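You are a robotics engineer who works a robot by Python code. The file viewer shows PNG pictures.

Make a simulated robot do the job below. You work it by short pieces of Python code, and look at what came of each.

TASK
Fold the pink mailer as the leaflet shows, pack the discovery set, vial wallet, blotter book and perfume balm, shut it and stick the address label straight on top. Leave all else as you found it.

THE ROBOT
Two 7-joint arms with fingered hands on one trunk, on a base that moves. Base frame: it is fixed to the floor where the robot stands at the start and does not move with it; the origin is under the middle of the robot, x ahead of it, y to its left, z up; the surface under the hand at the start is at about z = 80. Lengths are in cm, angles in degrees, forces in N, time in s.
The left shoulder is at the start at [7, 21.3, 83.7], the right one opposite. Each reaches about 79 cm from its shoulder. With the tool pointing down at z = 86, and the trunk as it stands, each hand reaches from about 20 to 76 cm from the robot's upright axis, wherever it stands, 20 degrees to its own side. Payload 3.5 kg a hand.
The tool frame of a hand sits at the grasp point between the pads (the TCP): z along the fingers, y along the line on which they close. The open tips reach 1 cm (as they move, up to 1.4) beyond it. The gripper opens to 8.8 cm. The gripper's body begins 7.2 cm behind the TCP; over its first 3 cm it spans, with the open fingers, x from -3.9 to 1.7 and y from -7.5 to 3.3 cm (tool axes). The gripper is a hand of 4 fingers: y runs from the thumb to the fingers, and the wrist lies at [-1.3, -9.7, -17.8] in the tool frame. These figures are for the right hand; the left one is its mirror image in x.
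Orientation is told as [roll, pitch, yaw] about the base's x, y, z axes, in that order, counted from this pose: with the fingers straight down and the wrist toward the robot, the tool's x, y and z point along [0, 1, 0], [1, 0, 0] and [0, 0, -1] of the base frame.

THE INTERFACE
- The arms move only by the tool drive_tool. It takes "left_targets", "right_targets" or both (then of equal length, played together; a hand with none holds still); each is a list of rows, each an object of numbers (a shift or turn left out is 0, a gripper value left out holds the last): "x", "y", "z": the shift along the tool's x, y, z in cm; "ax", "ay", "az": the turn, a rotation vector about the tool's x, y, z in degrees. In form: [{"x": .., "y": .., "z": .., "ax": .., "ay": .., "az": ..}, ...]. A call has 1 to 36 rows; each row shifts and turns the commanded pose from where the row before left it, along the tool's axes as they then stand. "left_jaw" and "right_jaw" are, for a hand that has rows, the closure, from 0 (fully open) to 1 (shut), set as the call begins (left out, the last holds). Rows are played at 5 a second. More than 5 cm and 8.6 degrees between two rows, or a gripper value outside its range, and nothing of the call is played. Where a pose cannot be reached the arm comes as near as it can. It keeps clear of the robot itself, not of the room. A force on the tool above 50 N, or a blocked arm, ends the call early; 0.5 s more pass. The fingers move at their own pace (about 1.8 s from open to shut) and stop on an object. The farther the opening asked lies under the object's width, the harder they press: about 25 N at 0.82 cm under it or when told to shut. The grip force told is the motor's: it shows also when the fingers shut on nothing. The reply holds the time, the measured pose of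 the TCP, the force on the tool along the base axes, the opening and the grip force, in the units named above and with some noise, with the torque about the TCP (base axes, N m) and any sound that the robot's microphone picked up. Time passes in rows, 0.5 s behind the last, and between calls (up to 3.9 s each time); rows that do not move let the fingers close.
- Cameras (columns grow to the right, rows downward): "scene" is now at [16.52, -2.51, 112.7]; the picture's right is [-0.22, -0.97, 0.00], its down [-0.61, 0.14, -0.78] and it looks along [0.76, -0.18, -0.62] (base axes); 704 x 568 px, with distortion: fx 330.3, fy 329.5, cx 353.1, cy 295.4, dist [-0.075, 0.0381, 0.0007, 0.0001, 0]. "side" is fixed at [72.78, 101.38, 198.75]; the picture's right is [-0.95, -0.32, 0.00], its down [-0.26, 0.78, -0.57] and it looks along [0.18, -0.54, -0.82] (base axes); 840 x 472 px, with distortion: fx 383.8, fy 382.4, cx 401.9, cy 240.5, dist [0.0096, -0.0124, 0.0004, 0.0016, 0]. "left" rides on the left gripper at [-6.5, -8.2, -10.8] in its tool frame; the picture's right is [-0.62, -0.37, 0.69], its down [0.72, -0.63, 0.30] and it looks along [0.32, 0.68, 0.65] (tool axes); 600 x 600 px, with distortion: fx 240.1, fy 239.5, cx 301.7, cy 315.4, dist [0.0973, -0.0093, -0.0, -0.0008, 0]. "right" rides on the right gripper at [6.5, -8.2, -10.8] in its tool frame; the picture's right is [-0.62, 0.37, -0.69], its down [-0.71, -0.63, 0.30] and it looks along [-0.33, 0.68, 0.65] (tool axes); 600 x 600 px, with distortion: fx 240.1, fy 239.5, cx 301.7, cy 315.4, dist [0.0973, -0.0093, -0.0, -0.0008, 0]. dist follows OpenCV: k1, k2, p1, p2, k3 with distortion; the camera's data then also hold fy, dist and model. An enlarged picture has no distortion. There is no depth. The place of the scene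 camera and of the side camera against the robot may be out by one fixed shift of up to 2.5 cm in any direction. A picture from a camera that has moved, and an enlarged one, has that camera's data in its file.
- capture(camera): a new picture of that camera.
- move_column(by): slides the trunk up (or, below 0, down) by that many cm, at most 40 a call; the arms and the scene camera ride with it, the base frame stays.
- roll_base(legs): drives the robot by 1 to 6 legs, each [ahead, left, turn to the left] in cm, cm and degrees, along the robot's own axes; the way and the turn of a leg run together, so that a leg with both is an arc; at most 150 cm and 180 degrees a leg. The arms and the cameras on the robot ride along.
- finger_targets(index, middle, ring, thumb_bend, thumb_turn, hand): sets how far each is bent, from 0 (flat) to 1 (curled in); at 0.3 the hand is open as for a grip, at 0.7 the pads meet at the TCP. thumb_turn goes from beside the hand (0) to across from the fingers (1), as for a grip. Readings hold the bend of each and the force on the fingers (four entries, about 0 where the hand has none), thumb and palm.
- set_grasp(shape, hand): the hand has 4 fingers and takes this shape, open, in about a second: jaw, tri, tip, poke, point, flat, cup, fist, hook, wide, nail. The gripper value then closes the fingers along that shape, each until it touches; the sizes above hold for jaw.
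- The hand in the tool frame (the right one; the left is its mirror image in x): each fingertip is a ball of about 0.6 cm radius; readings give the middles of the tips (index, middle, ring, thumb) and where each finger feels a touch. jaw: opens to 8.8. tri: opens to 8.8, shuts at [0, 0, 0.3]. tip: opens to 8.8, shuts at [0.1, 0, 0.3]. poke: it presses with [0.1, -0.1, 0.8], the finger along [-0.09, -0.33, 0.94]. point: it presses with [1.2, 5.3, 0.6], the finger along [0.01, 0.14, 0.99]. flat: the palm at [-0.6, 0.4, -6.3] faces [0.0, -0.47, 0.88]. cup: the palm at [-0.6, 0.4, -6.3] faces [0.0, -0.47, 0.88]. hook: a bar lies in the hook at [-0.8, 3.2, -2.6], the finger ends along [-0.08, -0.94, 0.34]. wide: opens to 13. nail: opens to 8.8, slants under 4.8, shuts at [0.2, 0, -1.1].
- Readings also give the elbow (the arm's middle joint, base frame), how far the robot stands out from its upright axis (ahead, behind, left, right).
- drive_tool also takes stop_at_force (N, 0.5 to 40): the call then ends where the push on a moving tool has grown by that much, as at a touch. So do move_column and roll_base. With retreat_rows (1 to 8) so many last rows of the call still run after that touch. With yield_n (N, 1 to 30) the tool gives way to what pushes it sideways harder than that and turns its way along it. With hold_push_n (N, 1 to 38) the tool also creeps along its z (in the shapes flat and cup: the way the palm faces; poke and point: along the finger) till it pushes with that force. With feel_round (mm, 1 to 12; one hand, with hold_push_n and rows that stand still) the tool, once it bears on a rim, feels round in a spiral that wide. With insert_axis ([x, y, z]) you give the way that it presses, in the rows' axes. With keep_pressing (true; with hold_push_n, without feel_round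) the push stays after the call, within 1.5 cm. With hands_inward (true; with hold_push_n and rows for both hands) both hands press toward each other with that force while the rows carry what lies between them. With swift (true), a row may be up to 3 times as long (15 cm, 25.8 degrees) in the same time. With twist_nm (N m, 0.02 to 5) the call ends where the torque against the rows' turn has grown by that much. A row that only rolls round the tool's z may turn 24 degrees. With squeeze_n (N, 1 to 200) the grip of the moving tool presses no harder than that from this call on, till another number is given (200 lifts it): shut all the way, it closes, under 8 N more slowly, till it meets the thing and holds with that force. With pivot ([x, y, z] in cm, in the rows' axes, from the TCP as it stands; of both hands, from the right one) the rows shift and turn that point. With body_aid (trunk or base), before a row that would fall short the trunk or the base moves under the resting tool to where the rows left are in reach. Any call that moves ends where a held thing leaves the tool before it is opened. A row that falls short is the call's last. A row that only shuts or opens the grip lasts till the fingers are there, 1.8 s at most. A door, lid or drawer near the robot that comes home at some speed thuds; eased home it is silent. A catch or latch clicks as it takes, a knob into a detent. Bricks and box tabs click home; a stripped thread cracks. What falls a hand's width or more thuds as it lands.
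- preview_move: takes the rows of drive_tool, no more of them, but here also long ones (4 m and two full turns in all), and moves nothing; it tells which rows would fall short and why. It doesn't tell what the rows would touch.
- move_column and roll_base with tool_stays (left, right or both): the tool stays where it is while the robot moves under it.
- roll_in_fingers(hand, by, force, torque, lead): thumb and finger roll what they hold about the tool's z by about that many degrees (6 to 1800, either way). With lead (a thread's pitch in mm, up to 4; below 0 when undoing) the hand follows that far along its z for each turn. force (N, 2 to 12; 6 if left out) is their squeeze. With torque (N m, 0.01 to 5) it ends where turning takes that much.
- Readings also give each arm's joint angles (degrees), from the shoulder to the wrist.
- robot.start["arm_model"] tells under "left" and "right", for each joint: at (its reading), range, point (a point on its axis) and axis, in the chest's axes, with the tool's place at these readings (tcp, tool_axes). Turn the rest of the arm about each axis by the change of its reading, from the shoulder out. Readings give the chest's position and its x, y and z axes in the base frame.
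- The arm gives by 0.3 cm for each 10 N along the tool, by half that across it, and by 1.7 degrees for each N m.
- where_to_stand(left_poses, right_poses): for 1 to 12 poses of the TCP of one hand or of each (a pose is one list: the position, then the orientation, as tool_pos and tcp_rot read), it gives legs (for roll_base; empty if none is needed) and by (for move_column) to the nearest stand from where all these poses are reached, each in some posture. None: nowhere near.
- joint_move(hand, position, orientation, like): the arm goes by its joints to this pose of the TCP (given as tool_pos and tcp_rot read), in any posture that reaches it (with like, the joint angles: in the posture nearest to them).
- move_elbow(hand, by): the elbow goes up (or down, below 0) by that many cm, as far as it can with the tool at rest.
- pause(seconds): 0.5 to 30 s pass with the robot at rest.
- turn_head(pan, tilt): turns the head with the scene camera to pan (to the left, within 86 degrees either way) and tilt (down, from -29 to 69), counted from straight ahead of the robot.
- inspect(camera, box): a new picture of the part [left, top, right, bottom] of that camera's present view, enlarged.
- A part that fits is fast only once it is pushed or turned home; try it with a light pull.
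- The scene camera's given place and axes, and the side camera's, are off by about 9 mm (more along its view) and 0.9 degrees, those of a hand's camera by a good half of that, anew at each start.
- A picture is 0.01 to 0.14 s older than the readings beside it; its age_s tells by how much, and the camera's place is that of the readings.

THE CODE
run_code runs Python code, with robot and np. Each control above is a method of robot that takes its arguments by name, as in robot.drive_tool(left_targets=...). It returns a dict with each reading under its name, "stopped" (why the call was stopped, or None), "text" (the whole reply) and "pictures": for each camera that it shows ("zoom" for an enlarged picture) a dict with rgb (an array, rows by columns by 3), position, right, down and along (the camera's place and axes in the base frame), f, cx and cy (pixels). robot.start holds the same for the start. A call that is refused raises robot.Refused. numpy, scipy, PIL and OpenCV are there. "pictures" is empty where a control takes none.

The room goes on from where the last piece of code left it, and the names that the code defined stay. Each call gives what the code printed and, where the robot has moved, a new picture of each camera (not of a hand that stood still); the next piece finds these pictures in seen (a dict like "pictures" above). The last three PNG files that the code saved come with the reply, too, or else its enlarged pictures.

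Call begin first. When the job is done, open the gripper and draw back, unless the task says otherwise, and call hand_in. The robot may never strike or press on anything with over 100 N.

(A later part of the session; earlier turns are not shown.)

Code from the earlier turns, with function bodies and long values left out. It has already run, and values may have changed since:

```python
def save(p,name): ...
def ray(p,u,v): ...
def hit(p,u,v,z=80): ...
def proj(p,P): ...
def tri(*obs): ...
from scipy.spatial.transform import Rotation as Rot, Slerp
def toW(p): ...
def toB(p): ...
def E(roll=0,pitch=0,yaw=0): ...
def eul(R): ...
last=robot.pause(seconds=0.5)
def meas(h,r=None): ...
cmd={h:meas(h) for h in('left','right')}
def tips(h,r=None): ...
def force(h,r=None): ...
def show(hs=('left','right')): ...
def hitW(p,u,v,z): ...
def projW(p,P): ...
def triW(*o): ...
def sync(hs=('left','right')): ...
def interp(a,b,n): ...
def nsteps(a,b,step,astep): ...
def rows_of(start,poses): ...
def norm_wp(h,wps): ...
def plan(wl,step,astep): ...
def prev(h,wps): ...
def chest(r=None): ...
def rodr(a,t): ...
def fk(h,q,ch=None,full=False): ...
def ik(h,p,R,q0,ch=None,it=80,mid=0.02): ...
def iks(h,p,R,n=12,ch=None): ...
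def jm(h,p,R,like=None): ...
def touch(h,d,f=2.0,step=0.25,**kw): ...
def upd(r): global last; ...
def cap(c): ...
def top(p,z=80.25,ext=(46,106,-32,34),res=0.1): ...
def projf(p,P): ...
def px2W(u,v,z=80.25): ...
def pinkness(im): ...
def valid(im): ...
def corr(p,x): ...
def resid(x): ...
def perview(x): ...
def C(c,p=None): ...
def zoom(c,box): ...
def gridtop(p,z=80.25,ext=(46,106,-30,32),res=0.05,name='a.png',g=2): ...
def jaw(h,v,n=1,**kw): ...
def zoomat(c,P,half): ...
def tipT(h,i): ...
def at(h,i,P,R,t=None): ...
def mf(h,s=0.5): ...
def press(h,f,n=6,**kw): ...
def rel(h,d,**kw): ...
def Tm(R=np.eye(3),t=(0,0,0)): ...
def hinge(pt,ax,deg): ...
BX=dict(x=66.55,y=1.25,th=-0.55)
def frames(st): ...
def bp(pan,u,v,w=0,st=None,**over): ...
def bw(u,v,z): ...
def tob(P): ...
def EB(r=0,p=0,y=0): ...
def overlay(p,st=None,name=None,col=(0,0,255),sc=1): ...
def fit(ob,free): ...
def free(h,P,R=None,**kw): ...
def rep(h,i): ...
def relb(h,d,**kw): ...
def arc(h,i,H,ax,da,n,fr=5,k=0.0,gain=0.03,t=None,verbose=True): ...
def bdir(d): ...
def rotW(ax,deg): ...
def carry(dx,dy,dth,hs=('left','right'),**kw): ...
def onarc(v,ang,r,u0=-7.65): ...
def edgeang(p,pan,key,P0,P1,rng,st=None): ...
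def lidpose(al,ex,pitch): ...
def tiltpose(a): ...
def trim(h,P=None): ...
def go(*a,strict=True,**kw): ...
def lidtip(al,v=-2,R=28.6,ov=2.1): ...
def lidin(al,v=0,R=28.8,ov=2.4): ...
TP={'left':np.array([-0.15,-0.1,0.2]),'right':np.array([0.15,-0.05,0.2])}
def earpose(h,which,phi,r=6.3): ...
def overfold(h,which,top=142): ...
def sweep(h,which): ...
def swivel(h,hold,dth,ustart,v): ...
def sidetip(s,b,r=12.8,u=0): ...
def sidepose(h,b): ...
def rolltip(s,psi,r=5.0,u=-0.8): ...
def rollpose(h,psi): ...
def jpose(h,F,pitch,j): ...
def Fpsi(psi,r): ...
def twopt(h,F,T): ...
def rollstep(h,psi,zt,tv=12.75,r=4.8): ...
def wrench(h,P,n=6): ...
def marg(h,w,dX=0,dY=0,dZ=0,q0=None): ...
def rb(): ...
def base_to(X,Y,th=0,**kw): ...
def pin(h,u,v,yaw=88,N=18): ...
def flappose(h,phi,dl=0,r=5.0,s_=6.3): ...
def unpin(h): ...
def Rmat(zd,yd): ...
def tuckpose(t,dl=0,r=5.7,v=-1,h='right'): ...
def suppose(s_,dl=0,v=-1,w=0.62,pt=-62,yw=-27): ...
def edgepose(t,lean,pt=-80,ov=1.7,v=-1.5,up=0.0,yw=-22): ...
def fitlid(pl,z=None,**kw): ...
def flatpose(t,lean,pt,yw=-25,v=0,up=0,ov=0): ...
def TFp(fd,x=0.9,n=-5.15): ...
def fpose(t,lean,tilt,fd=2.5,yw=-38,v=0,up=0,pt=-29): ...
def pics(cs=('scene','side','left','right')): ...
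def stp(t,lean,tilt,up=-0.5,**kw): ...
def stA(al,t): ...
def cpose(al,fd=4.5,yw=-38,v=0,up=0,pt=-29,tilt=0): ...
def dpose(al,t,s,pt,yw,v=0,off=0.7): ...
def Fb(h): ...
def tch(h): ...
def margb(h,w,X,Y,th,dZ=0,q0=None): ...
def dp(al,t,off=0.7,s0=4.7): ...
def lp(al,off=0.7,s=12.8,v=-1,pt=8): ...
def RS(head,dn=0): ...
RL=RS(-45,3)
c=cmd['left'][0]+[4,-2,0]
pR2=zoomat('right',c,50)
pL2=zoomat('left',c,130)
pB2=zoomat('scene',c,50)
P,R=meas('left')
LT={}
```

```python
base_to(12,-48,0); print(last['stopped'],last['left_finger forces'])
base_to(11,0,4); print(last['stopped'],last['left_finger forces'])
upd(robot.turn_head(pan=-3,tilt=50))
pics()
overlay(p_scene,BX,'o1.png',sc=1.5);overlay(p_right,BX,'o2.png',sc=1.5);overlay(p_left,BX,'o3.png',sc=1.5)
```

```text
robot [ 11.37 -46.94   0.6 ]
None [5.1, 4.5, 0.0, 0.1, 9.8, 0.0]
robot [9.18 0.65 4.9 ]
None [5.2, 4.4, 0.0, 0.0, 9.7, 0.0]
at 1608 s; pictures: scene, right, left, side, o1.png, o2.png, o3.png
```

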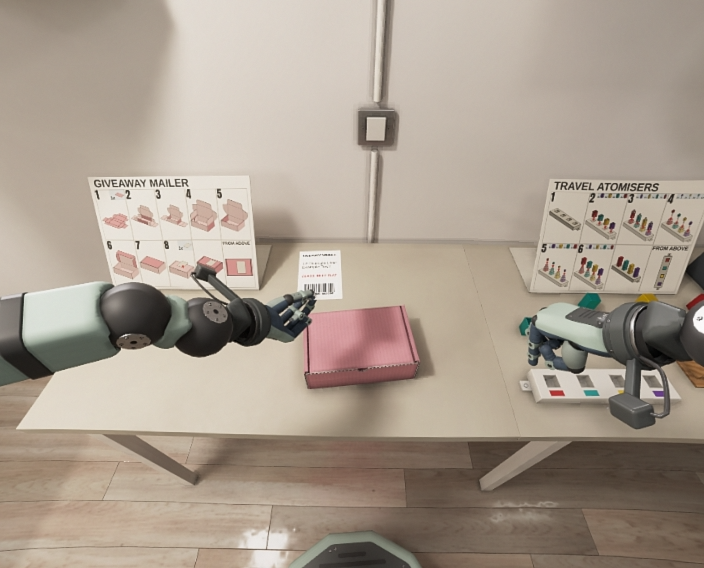

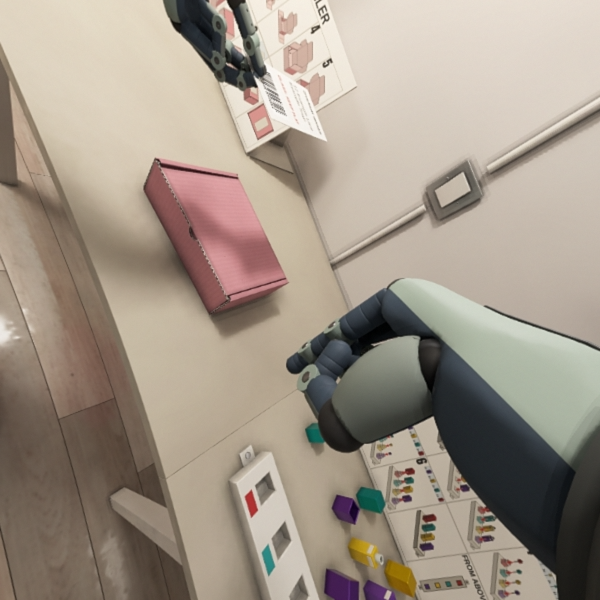

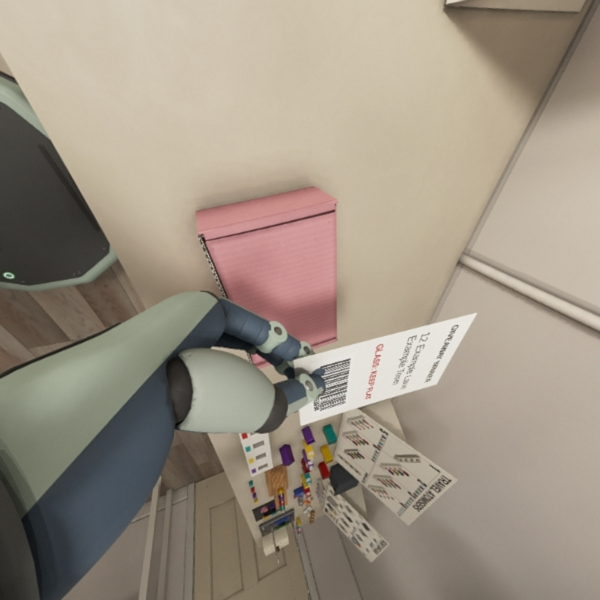

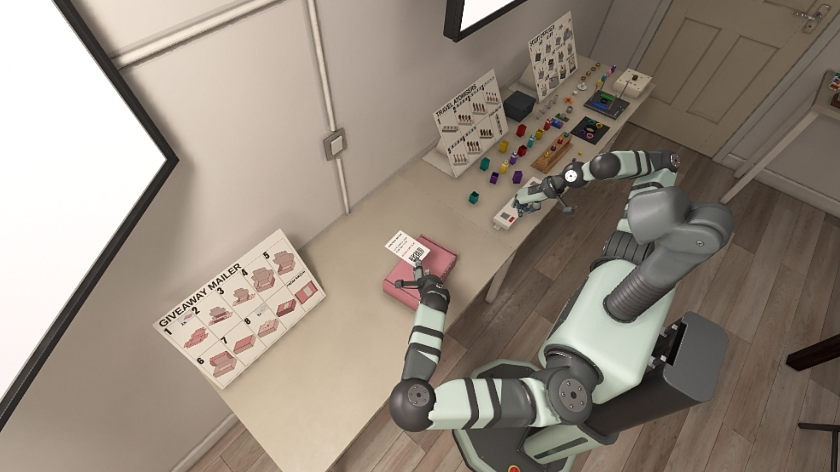

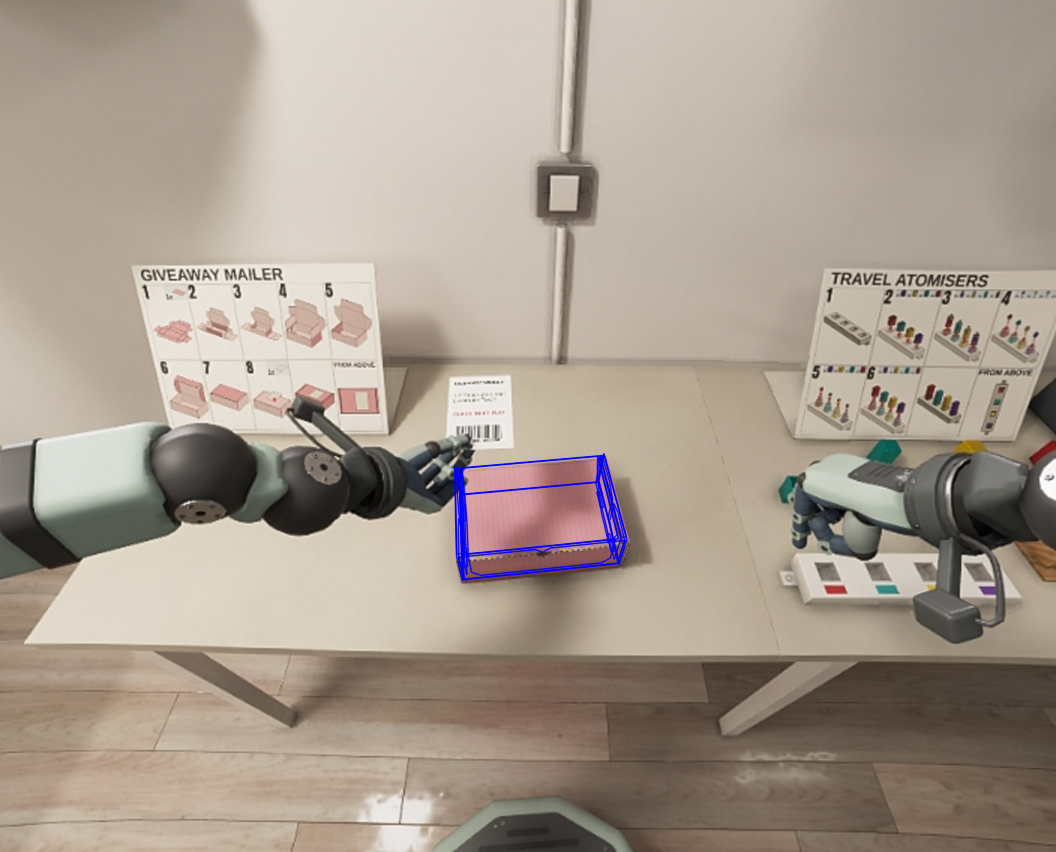

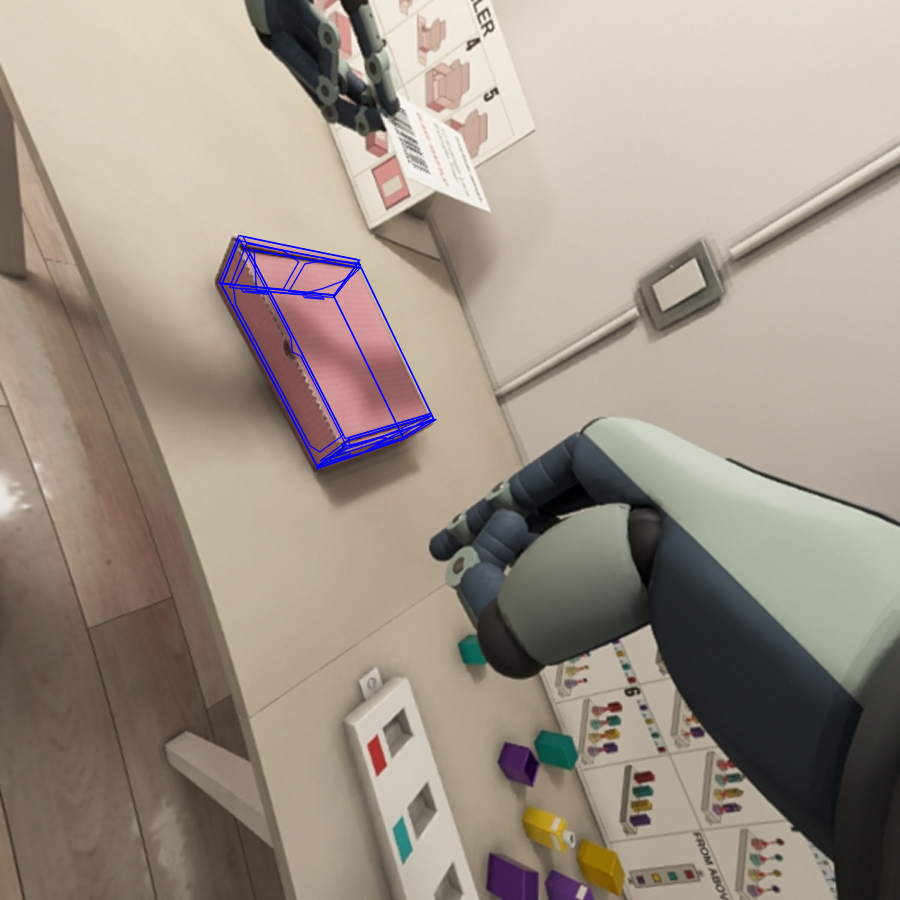

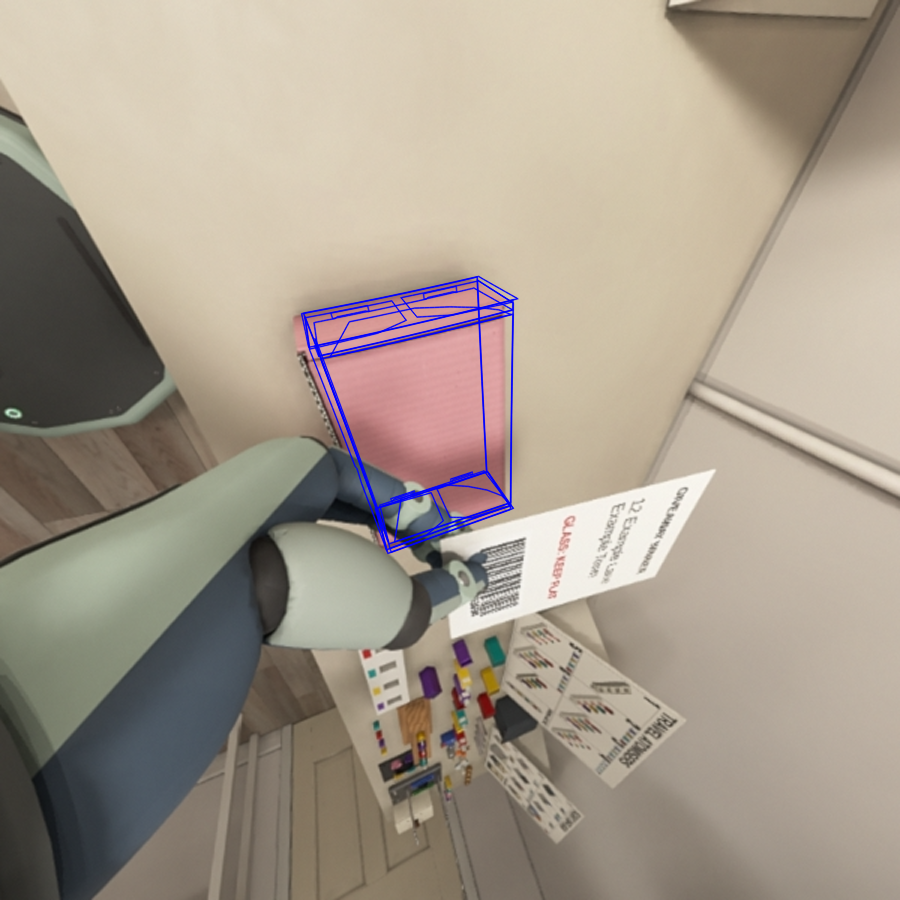

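```python
def labframe(LT):
    c=sum(LT.values())/4; a=(LT['FL']+LT['FR']-LT['NL']-LT['NR']); a/=np.linalg.norm(a); b=(LT['FL']+LT['NL']-LT['FR']-LT['NR']); b-=a*(a@b); b/=np.linalg.norm(b)
    return c,np.column_stack([a,b,np.cross(a,b)])
LC,LR=labframe(LT)
def labpose(tilt,dz=0,u=5.7,v=-2.0,zl=87.55,yaw=0):
    Rw=Rot.from_euler('z',BX['th']+yaw,degrees=True).as_matrix()@Rot.from_euler('y',tilt,degrees=True).as_matrix()
    R=Rw@LR.T; Pf=bw(u,v,zl+dz); return (Pf-R@(LC+LR[:,0]*5.7),R)
w=labpose(17); print(tob(w[0]).round(2), (w[1]@[0,0,1]).round(2))
for S in [(9.2,0.65,4.9),(12,0,10),(14,0,12),(13,3,8)]:
    print(S,'\n L',margb('left',w,*S),'\n L+8',margb('left',labpose(17,8),*S))
    for yw in (88,70,55): print(' R',yw,margb('right',at('right',0,bw(5.2,-1.5,88.3),EB(0,-15,yw),TP['right']),*S))
```

```text
[-4.49 -0.13 90.54] [ 0.74 -0.61 -0.28]
(9.2, 0.65, 4.9) 
 L e 0.00 m 45 d 41.8 q [ 84.  26.  76.  99.  36.  15. 120.] elb [ 41.  35. 117.] 
 L+8 e 0.00 m 39 d 39.6 q [ 97.  26.  76. 105.  42.   9. 131.] elb [ 41.  35. 123.]
 R 88 e 0.10 m 9 d 59.2 q [  77.    2.   53.   11.   -0.  -72. -102.] elb [ 46. -16. 112.]
 R 70 e 0.00 m 38 d 55.2 q [ 91.  15.  36.  52. -19. -35. -76.] elb [ 47. -24. 118.]
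 R 55 e 0.00 m 42 d 52.0 q [ 96.  19.  39.  68. -10. -15. -74.] elb [ 47. -26. 121.]
(12, 0, 10) 
 L e 0.00 m 42 d 41.0 q [ 83.  22.  76. 102.  37.  16. 120.] elb [ 41.  35. 116.] 
 L+8 e 0.00 m 36 d 38.7 q [ 97.  23.  77. 108.  42.  10. 132.] elb [ 42.  36. 123.]
 R 88 e 0.00 m 42 d 54.9 q [ 91.  19.  32.  51. -28. -48. -81.] elb [ 52. -23. 118.]
 R 70 e 0.00 m 48 d 50.8 q [ 98.  25.  32.  72. -18. -24. -80.] elb [ 52. -26. 122.]
 R 55 e 0.00 m 52 d 47.6 q [100.  29.  37.  84.  -9.  -5. -77.] elb [ 51. -28. 123.]
(14, 0, 12) 
 L e 0.00 m 39 d 39.9 q [ 83.  21.  77. 105.  37.  18. 121.] elb [ 42.  36. 116.] 
 L+8 e 0.00 m 33 d 37.6 q [ 97.  21.  77. 111.  42.  12. 134.] elb [ 43.  36. 123.]
 R 88 e 0.00 m 47 d 52.4 q [ 97.  24.  28.  64. -28. -41. -84.] elb [ 55. -24. 121.]
 R 70 e 0.00 m 53 d 48.3 q [102.  30.  31.  81. -17. -19. -83.] elb [ 54. -27. 123.]
 R 55 e 0.00 m 52 d 45.1 q [102.  34.  36.  92.  -9.  -1. -79.] elb [ 53. -29. 123.]
(13, 3, 8) 
 L e 0.00 m 41 d 40.3 q [ 82.  20.  78. 103.  39.  21. 123.] elb [ 44.  36. 116.] 
 L+8 e 0.00 m 35 d 38.0 q [ 96.  20.  78. 109.  44.  14. 137.] elb [ 44.  36. 123.]
 R 88 e 0.00 m 43 d 54.4 q [ 92.  20.  30.  54. -30. -48. -82.] elb [ 52. -22. 119.]
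 R 70 e 0.00 m 49 d 50.2 q [ 99.  26.  31.  74. -19. -25. -82.] elb [ 51. -25. 122.]
 R 55 e 0.00 m 54 d 47.0 q [101.  31.  35.  86. -11.  -7. -79.] elb [ 51. -27. 123.]
at 1608 s; pictures: none, as the robot has not moved
```

```python
base_to(13,0,10)
go(left=[labpose(10,14,u=5.7,v=10)],right=[at('right',0,bw(0,-24,100),EB(0,-15,75),TP['right'])],step=2,astep=4,quiet=True)
upd(robot.turn_head(pan=-8,tilt=52))
c=bw(0,0,86)
pS=zoomat('scene',c,80); save(pS,'o1.png')
pL=zoomat('left',c,150); save(pL,'o2.png')
pR=zoomat('right',c,120); save(pR,'o3.png')
```

```text
robot [12.77  0.35  9.7 ]
at 1614 s; pictures: scene, right, left, side, o1.png, o2.png, o3.png
```

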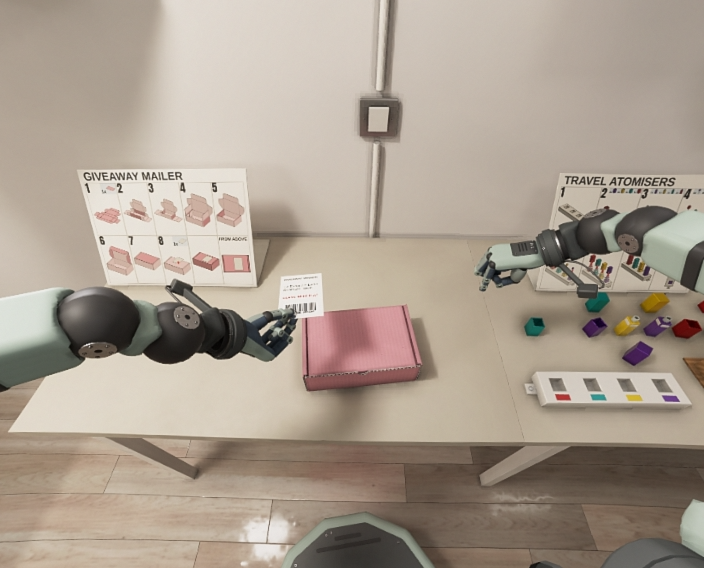

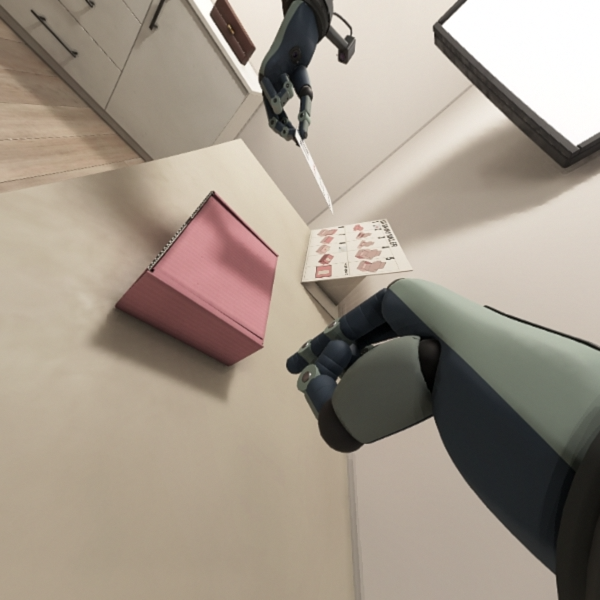

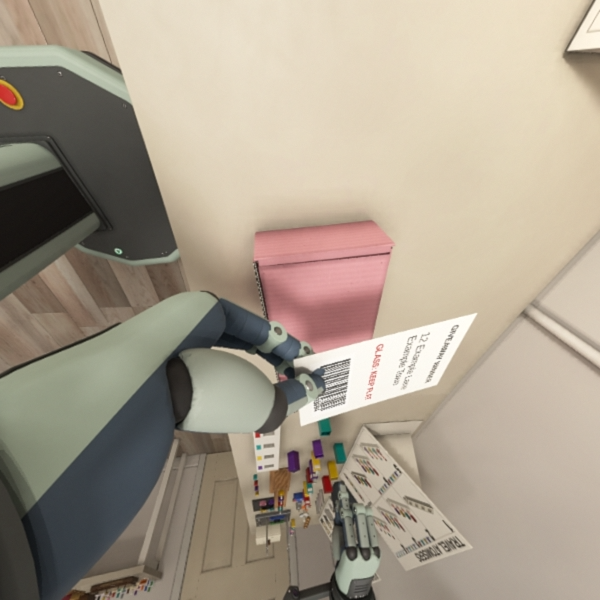

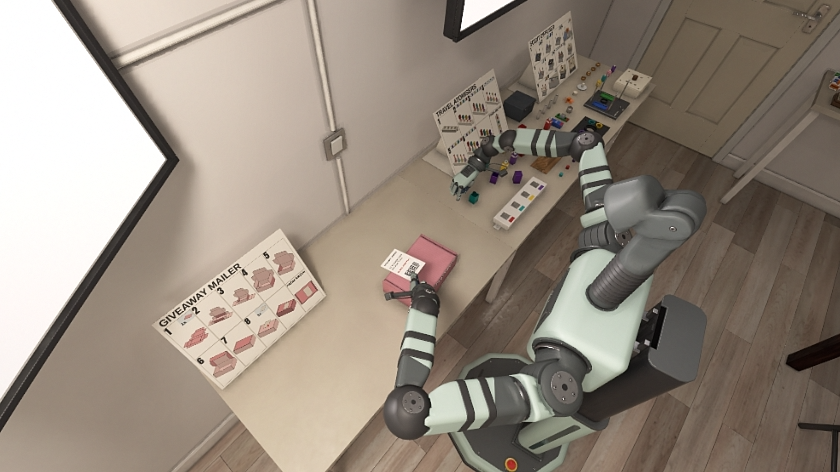

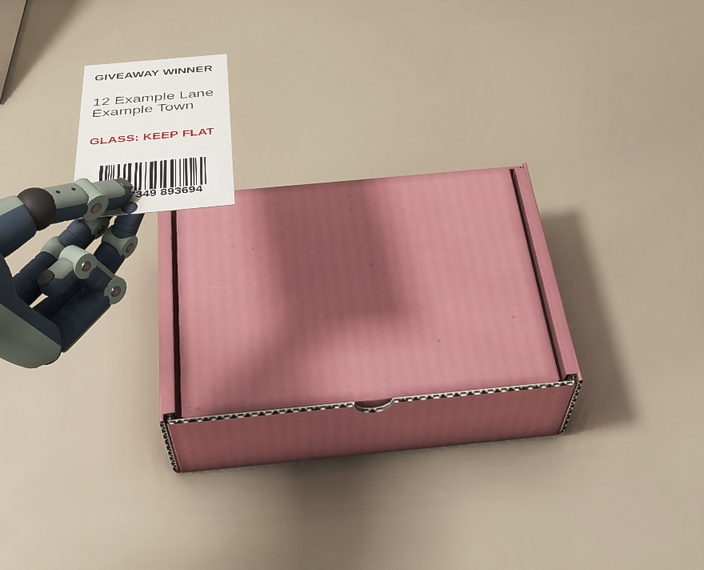

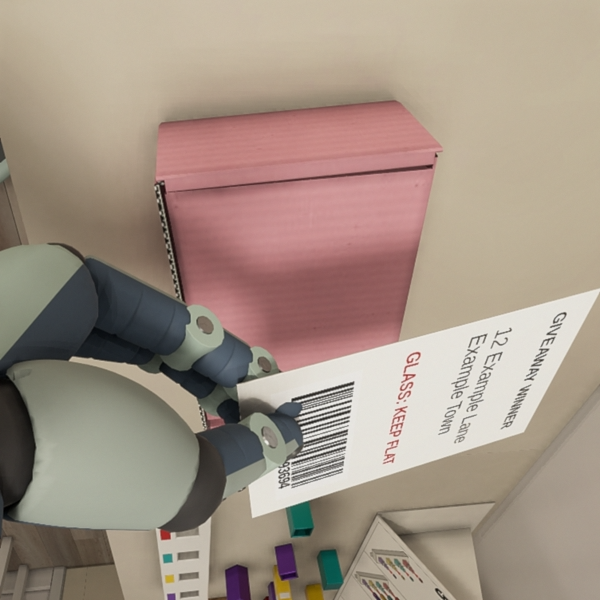

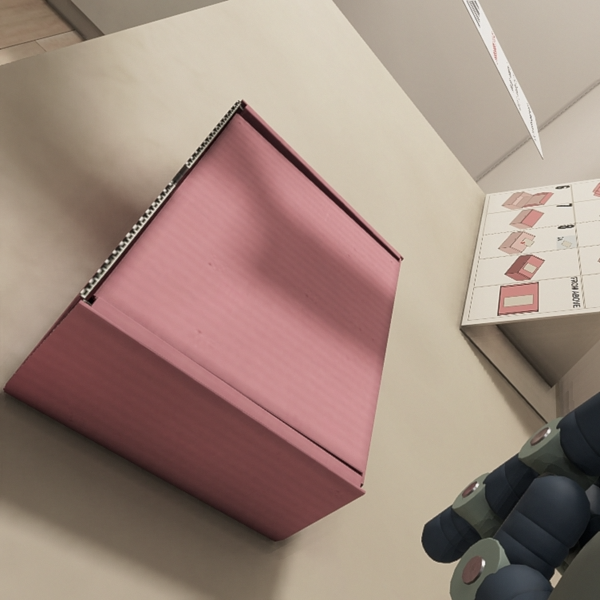

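```python
o={'BR':[(pS,526,164),(pR,365,492)],'BL':[(pL,442,152),(pR,402,258)],'FR':[(pS,582,380),(pR,80,298)],'FL':[(pS,161,420),(pL,155,181),(pR,243,100)],
'A':[(pS,371,265),(pR,213,264)],'B':[(pS,437,341),(pR,199,331)],'C':[(pS,252,248),(pL,352,241)],'lidBR':[(pS,510,169),(pR,361,472)]}
Q={}
for k,v in o.items():
    X,e=triW(*v); Q[k]=X; print(k,X.round(2),e,tob(X).round(2))
c=(Q['BR']+Q['BL']+Q['FR']+Q['FL'])/4; d=Q['BL']+Q['FL']-Q['BR']-Q['FR']; d2=Q['BL']+Q['BR']-Q['FL']-Q['FR']
print(c,np.degrees(np.arctan2(-d[0],d[1])),np.degrees(np.arctan2(d2[1],d2[0])))
P,R=meas('left')
for k,oo in {'FL':((83,66),(600,289)),'FR':((227,54),(524,433)),'NR':((236,204),(253,517))}.items():
    X,e=triW((pS,*oo[0]),(pL,*oo[1])); print(k,(R.T@(X-P)).round(2),LT[k].round(2),e)
```

```text
BR [74.67 -9.29 87.73] [0.03 0.03] [  6.9  -12.15  87.73]
BL [71.57 14.13 87.65] [0.05 0.05] [ 6.89 11.48 87.65]
FR [ 59.27 -11.25  87.84] [0.01 0.01] [ -8.62 -12.08  87.84]
FL [56.24 12.26 87.76] [0.13 0.15 0.11] [-8.55 11.63 87.76]
A [64.07 -0.16 87.2 ] [2.67 2.67] [-2.41 -1.71 87.2 ]
B [63.83 -3.45 83.59] [0. 0.] [-3.08 -4.94 83.59]
C [67.87  8.13 87.52] [0.01 0.01] [ 2.44  6.01 87.52]
lidBR [74.16 -8.22 87.7 ] [0.05 0.05] [  6.54 -11.02  87.7 ]
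[65.44  1.46 87.74] 7.442144179852719 7.11979756598413
FL [-8.82 -1.23  5.82] [-8.83 -1.07  6.07] [0.12 0.12]
FR [-3.45 -1.46 11.27] [-3.43 -1.25 11.47] [0.07 0.07]
NR [ 4.47 -0.3   3.31] [ 4.57 -0.15  3.42] [0.1 0.1]
at 1614 s; pictures: none, as the robot has not moved
```

```python
BX.update(x=65.44,y=1.46,th=7.4)
go(left=[labpose(17,8),labpose(17,2)],right=[at('right',0,bw(5.2,-14,93),EB(0,-15,80),TP['right'])],step=1.2,astep=3,quiet=True)
c=bw(0,-1,88)
pS=zoomat('scene',c,75); save(pS,'o1.png')
pL=zoomat('left',c,170); save(pL,'o2.png')
pR=zoomat('right',c,150); save(pR,'o3.png'); print(last['left_finger forces'],tips('left').round(1))
```

```text
[5.2, 4.5, 0.0, 0.0, 9.7, 0.0] [[61.4  1.1 92.1]
 [60.7 -0.  92.3]
 [55.8  2.4 95. ]
 [61.3  0.8 93. ]]
at 1618 s; pictures: scene, right, left, side, o1.png, o2.png, o3.png
```

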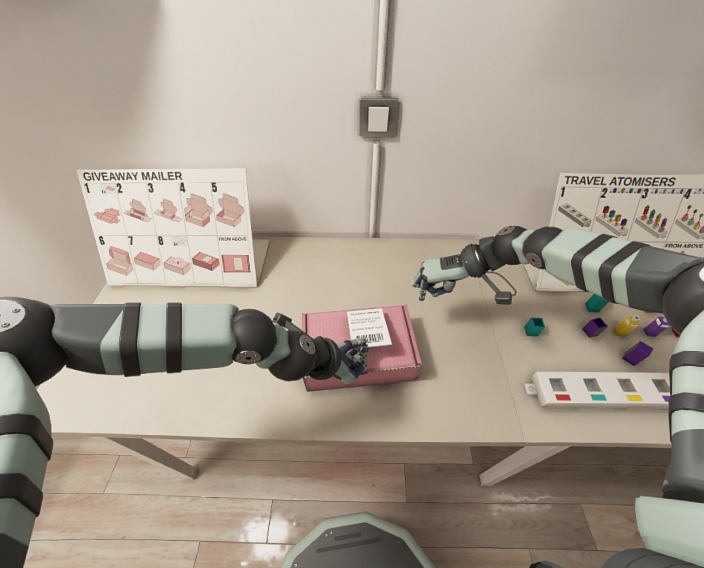

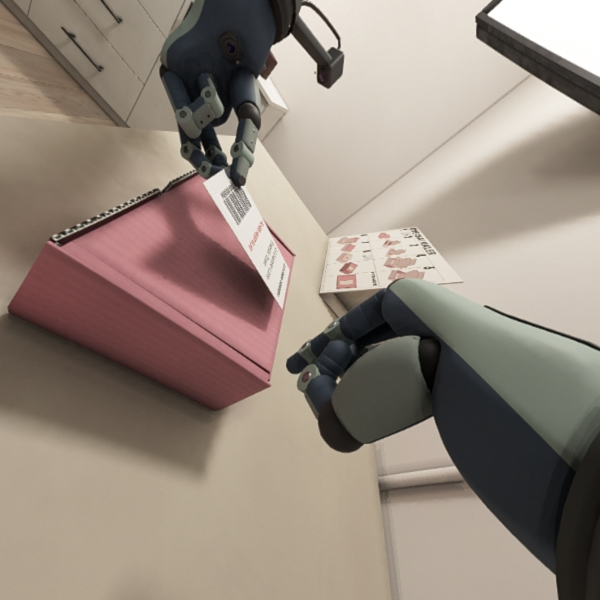

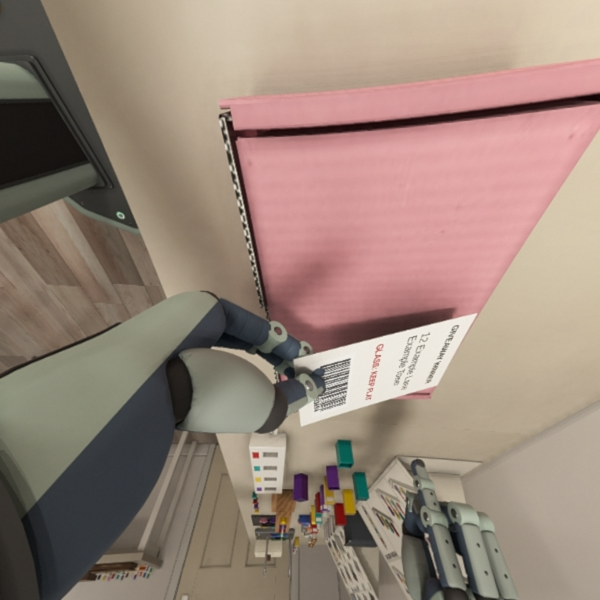

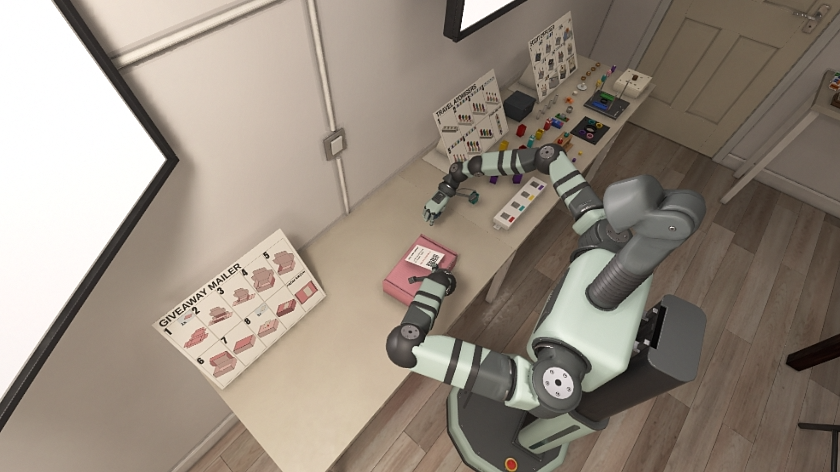

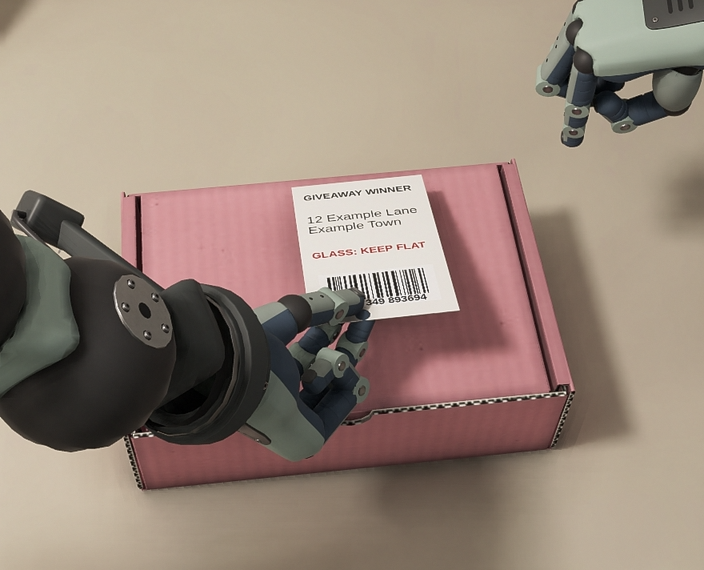

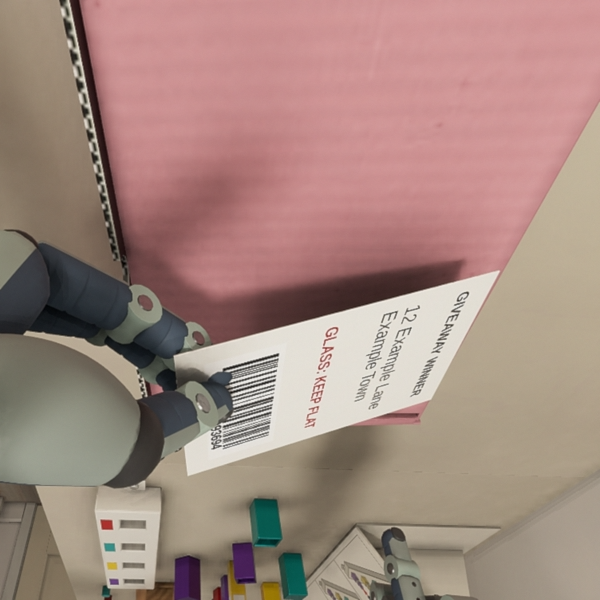

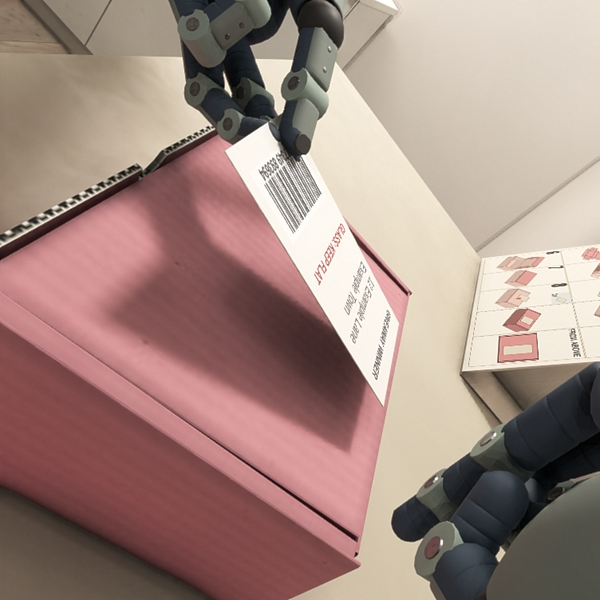

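```python
o={'FL':[(pS,291,186),(pL,500,270),(pR,400,325)],'FR':[(pS,421,175),(pL,416,408),(pR,383,406)],'NR':[(pS,459,311),(pL,189,475),(pR,224,151)],
'bBL':[(pS,122,194),(pR,411,293)],'bBR':[(pS,514,160),(pR,360,565)],'pip':[(pS,362,386),(pR,191,92)]}
for k,v in o.items():
    X,e=triW(*v); print(k,e,tob(X).round(2))
print([tob(t).round(2) for t in tips('left')])
```

```text
FL [0.15 0.2  0.07] [ 5.73  1.94 89.6 ]
FR [0.37 0.46 0.24] [ 5.31 -5.84 90.02]
NR [0.09 0.1  0.03] [-5.28 -5.57 92.95]
bBL [0.02 0.02] [ 7.92 12.02 87.4 ]
bBR [0.02 0.02] [  7.92 -11.87  87.52]
pip [0.01 0.01] [-7.94 -0.31 91.15]
[array([-4.01,  0.14, 92.1 ]), array([-4.89, -0.86, 92.31]), array([-9.4 ,  2.17, 94.98]), array([-4.16, -0.14, 93.  ])]
at 1618 s; pictures: none, as the robot has not moved
```

```python
RR=EB(0,-15,80)
go(left=[labpose(16,0.6,u=5.65,v=-2.05)],step=0.3,astep=1,quiet=True)
go(left=[labpose(16,0.1,u=5.65,v=-2.05)],step=0.12,quiet=True)
go(right=[at('right',0,bw(5.2,-1.5,92),RR,TP['right']),at('right',0,bw(5.2,-1.5,89.3),RR,TP['right'])],step=1.0,quiet=True)
print(Fb('left'),last['left_finger forces'],tob(tips('right')[0]).round(2))
c=bw(2,-1,88)
pS=zoomat('scene',c,60); save(pS,'o1.png')
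pL=zoomat('left',bw(4,-1,88),110); save(pL,'o2.png')
pR=zoomat('right',bw(1,-1,89),150); save(pR,'o3.png')
```

```text
[-0.8 -0.2 -0.1] [5.0, 4.4, 0.1, 0.0, 9.4, 0.0] [ 5.15 -1.53 89.28]
at 1624 s; pictures: scene, right, left, side, o1.png, o2.png, o3.png
```

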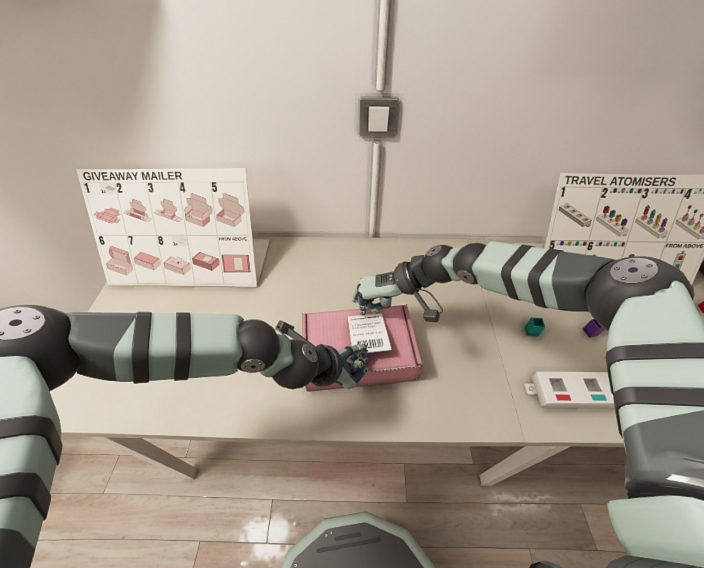

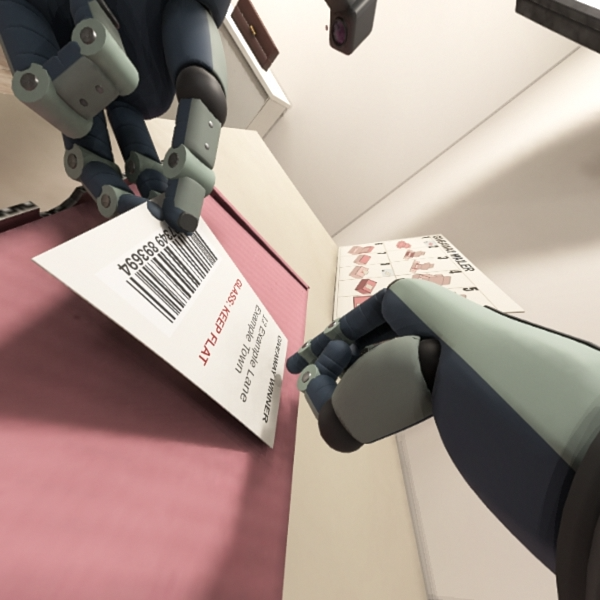

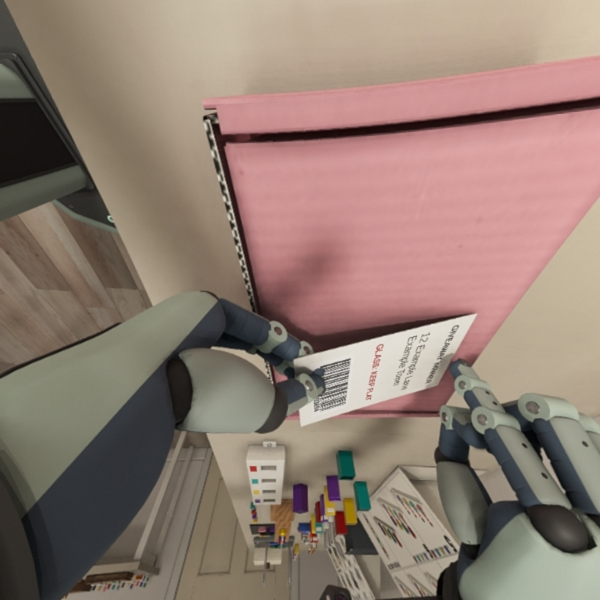

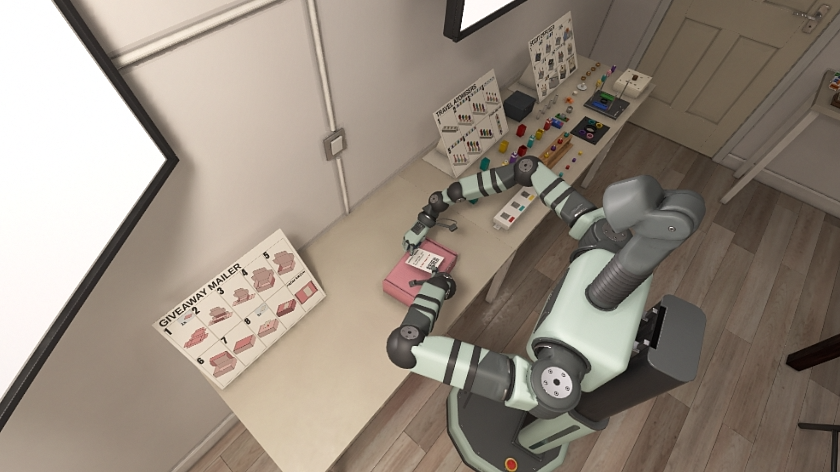

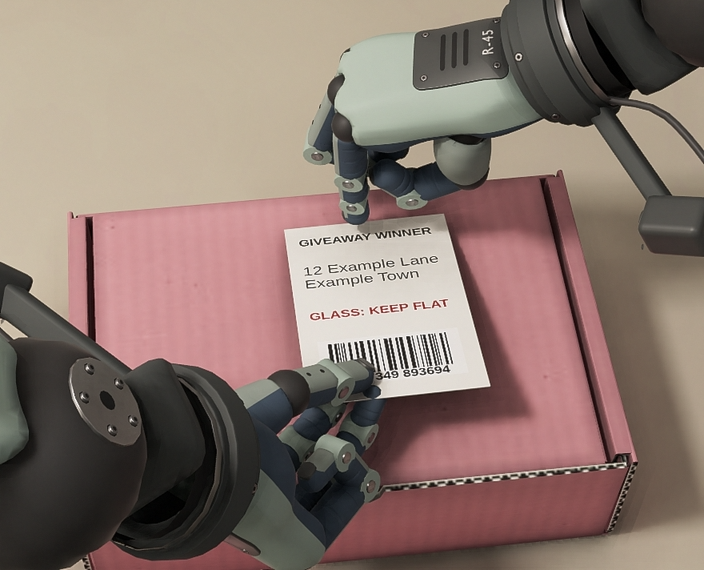

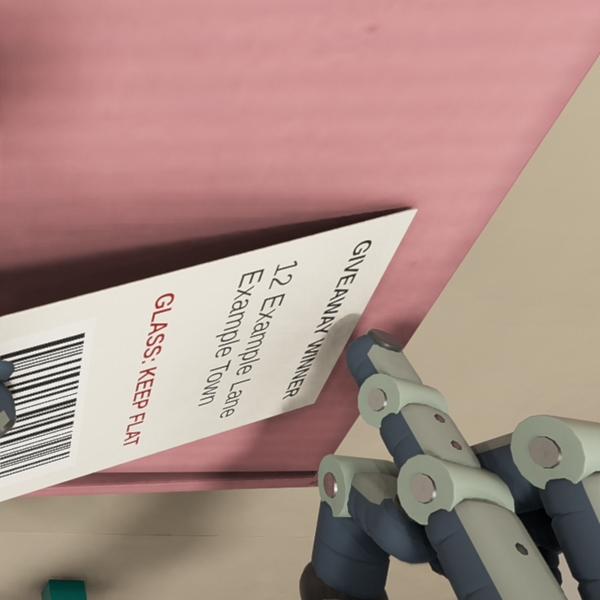

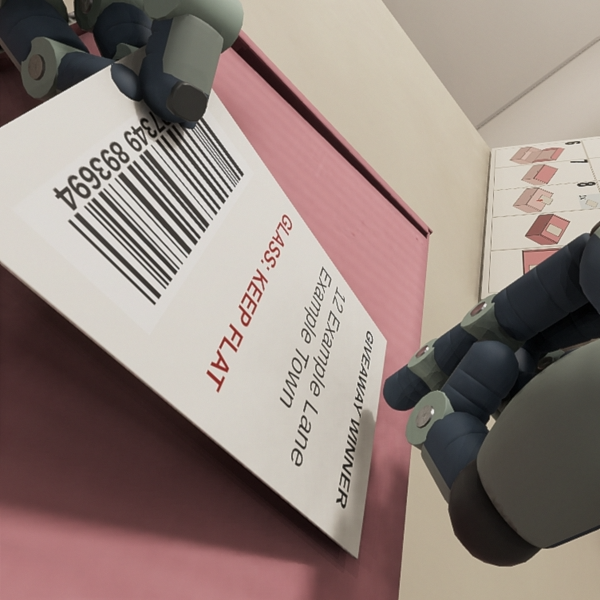

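```python
def ang(p,a,b,z):
    A=tob(hitW(p,*a,z));B=tob(hitW(p,*b,z)); print(A.round(2),B.round(2),'%.2f'%np.degrees(np.arctan2(B[0]-A[0],A[1]-B[1])))
ang(pS,(284,229),(443,213.5),87.7); ang(pS,(93,217),(540,177),87.6)
for a,b in (((284,229),(416,209)),((443,213.5),(313,404))): print(tob(triW((pS,*a),(pL,*b))[0]).round(2))
print(tob(triW((pS,443,213.5),(pR,358,558))[0]).round(2))
z=89.0
go(right=[at('right',0,bw(5.0,-1.5,z),RR,TP['right'])],step=0.2,quiet=True)
for i in range(12):
    z-=0.1; go(right=[at('right',0,bw(5.0,-1.5,z),RR,TP['right'])],step=0.1,quiet=True)
    f=last['right_finger forces'][0]; print(round(z,2),f,tob(tips('right')[0]).round(2),tch('right'))
    if f>1.6: break
pS=zoomat('scene',bw(2,-1,88),60); save(pS,'o1.png')
pL=zoomat('left',bw(4,-1,88),110); save(pL,'o2.png')
```

```text
[ 5.81  1.9  87.7 ] [ 5.9  -5.71 87.7 ] 0.71
[ 7.53 10.87 87.6 ] [  7.62 -10.76  87.6 ] 0.25
[ 5.52  1.88 87.86]
[ 5.49 -5.65 88.07]
[ 5.81 -5.69 87.86]
88.9 0.1 [ 5.04 -1.55 88.94] None
88.8 0.0 [ 4.9  -1.57 88.85] None
88.7 0.1 [ 4.99 -1.49 88.75] None
88.6 0.0 [ 4.88 -1.48 88.66] None
88.5 0.4 [ 4.96 -1.53 88.49] [[4.8, -1.3, 88.0], None, None, None]
88.4 0.5 [ 4.86 -1.43 88.5 ] [[4.8, -1.1, 88.0], None, None, None]
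88.3 2.6 [ 4.88 -1.49 88.32] [[4.7, -1.1, 87.8], None, None, None]
at 1628 s; pictures: scene, right, side, o1.png, o2.png
```

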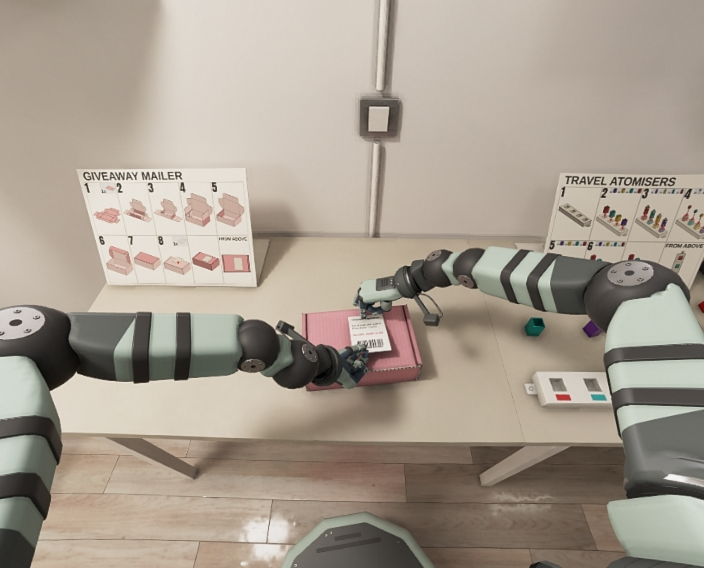

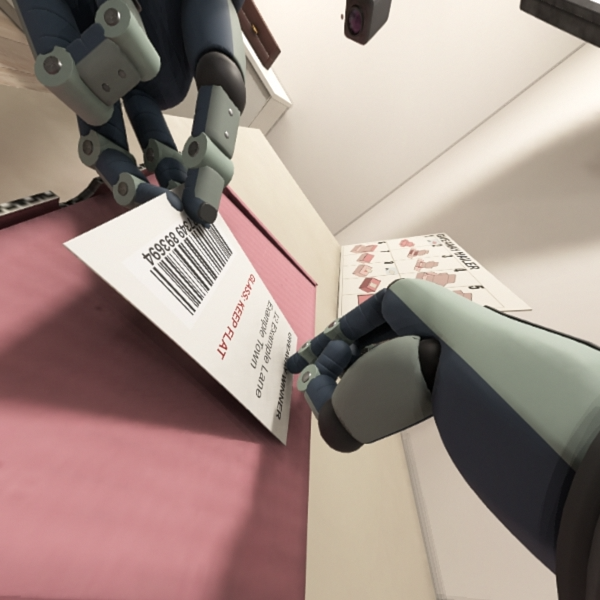

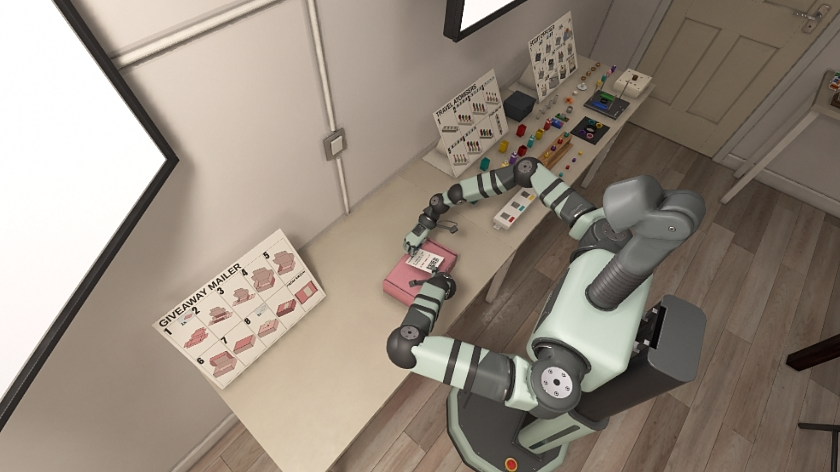

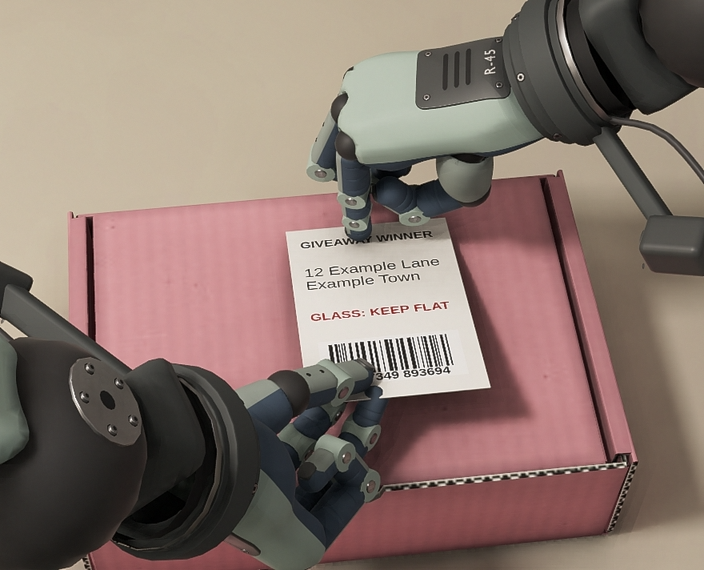

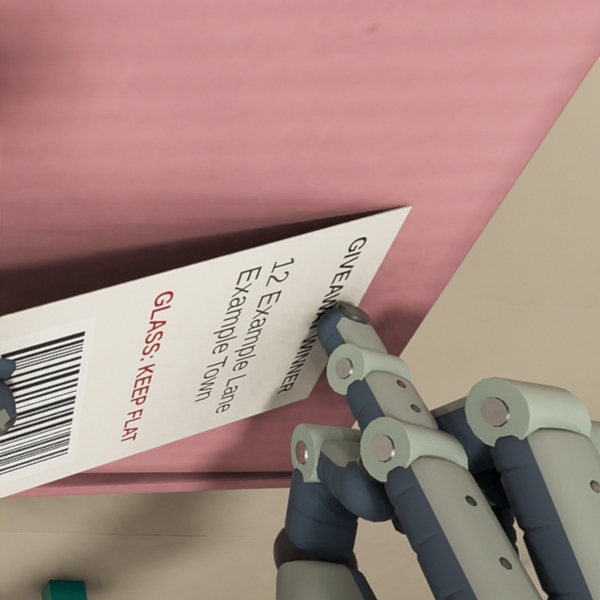

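```python
press('right',3.5,5); print(last['right_finger forces'],tob(tips('right')[0]).round(2))
jaw('left',0.91,n=5); print(last['left_opening'],last['left_finger forces'],[tob(t).round(2) for t in tips('left')],tch('left'),last['right_finger forces'],Fb('left'))
pS=zoomat('scene',bw(2,-1,88),60); save(pS,'o1.png')
pL=zoomat('left',bw(0,-1,88),150); save(pL,'o2.png')
```

```text
[3.7, 0.0, 0.0, 0.0, 0.0, 0.0] [ 4.93 -1.67 88.34]
0.57 [0.1, 0.2, 0.1, 0.1, 0.0, 0.0] [array([-4.2 ,  0.09, 89.51]), array([-5.18, -0.99, 89.7 ]), array([-9.58,  2.14, 92.88]), array([-4.12, -0.32, 91.25])] None [3.3, 0.0, 0.0, 0.1, 0.0, 0.1] [ 0.5 -0.2 -0.3]
at 1631 s; pictures: scene, left, side, o1.png, o2.png
```

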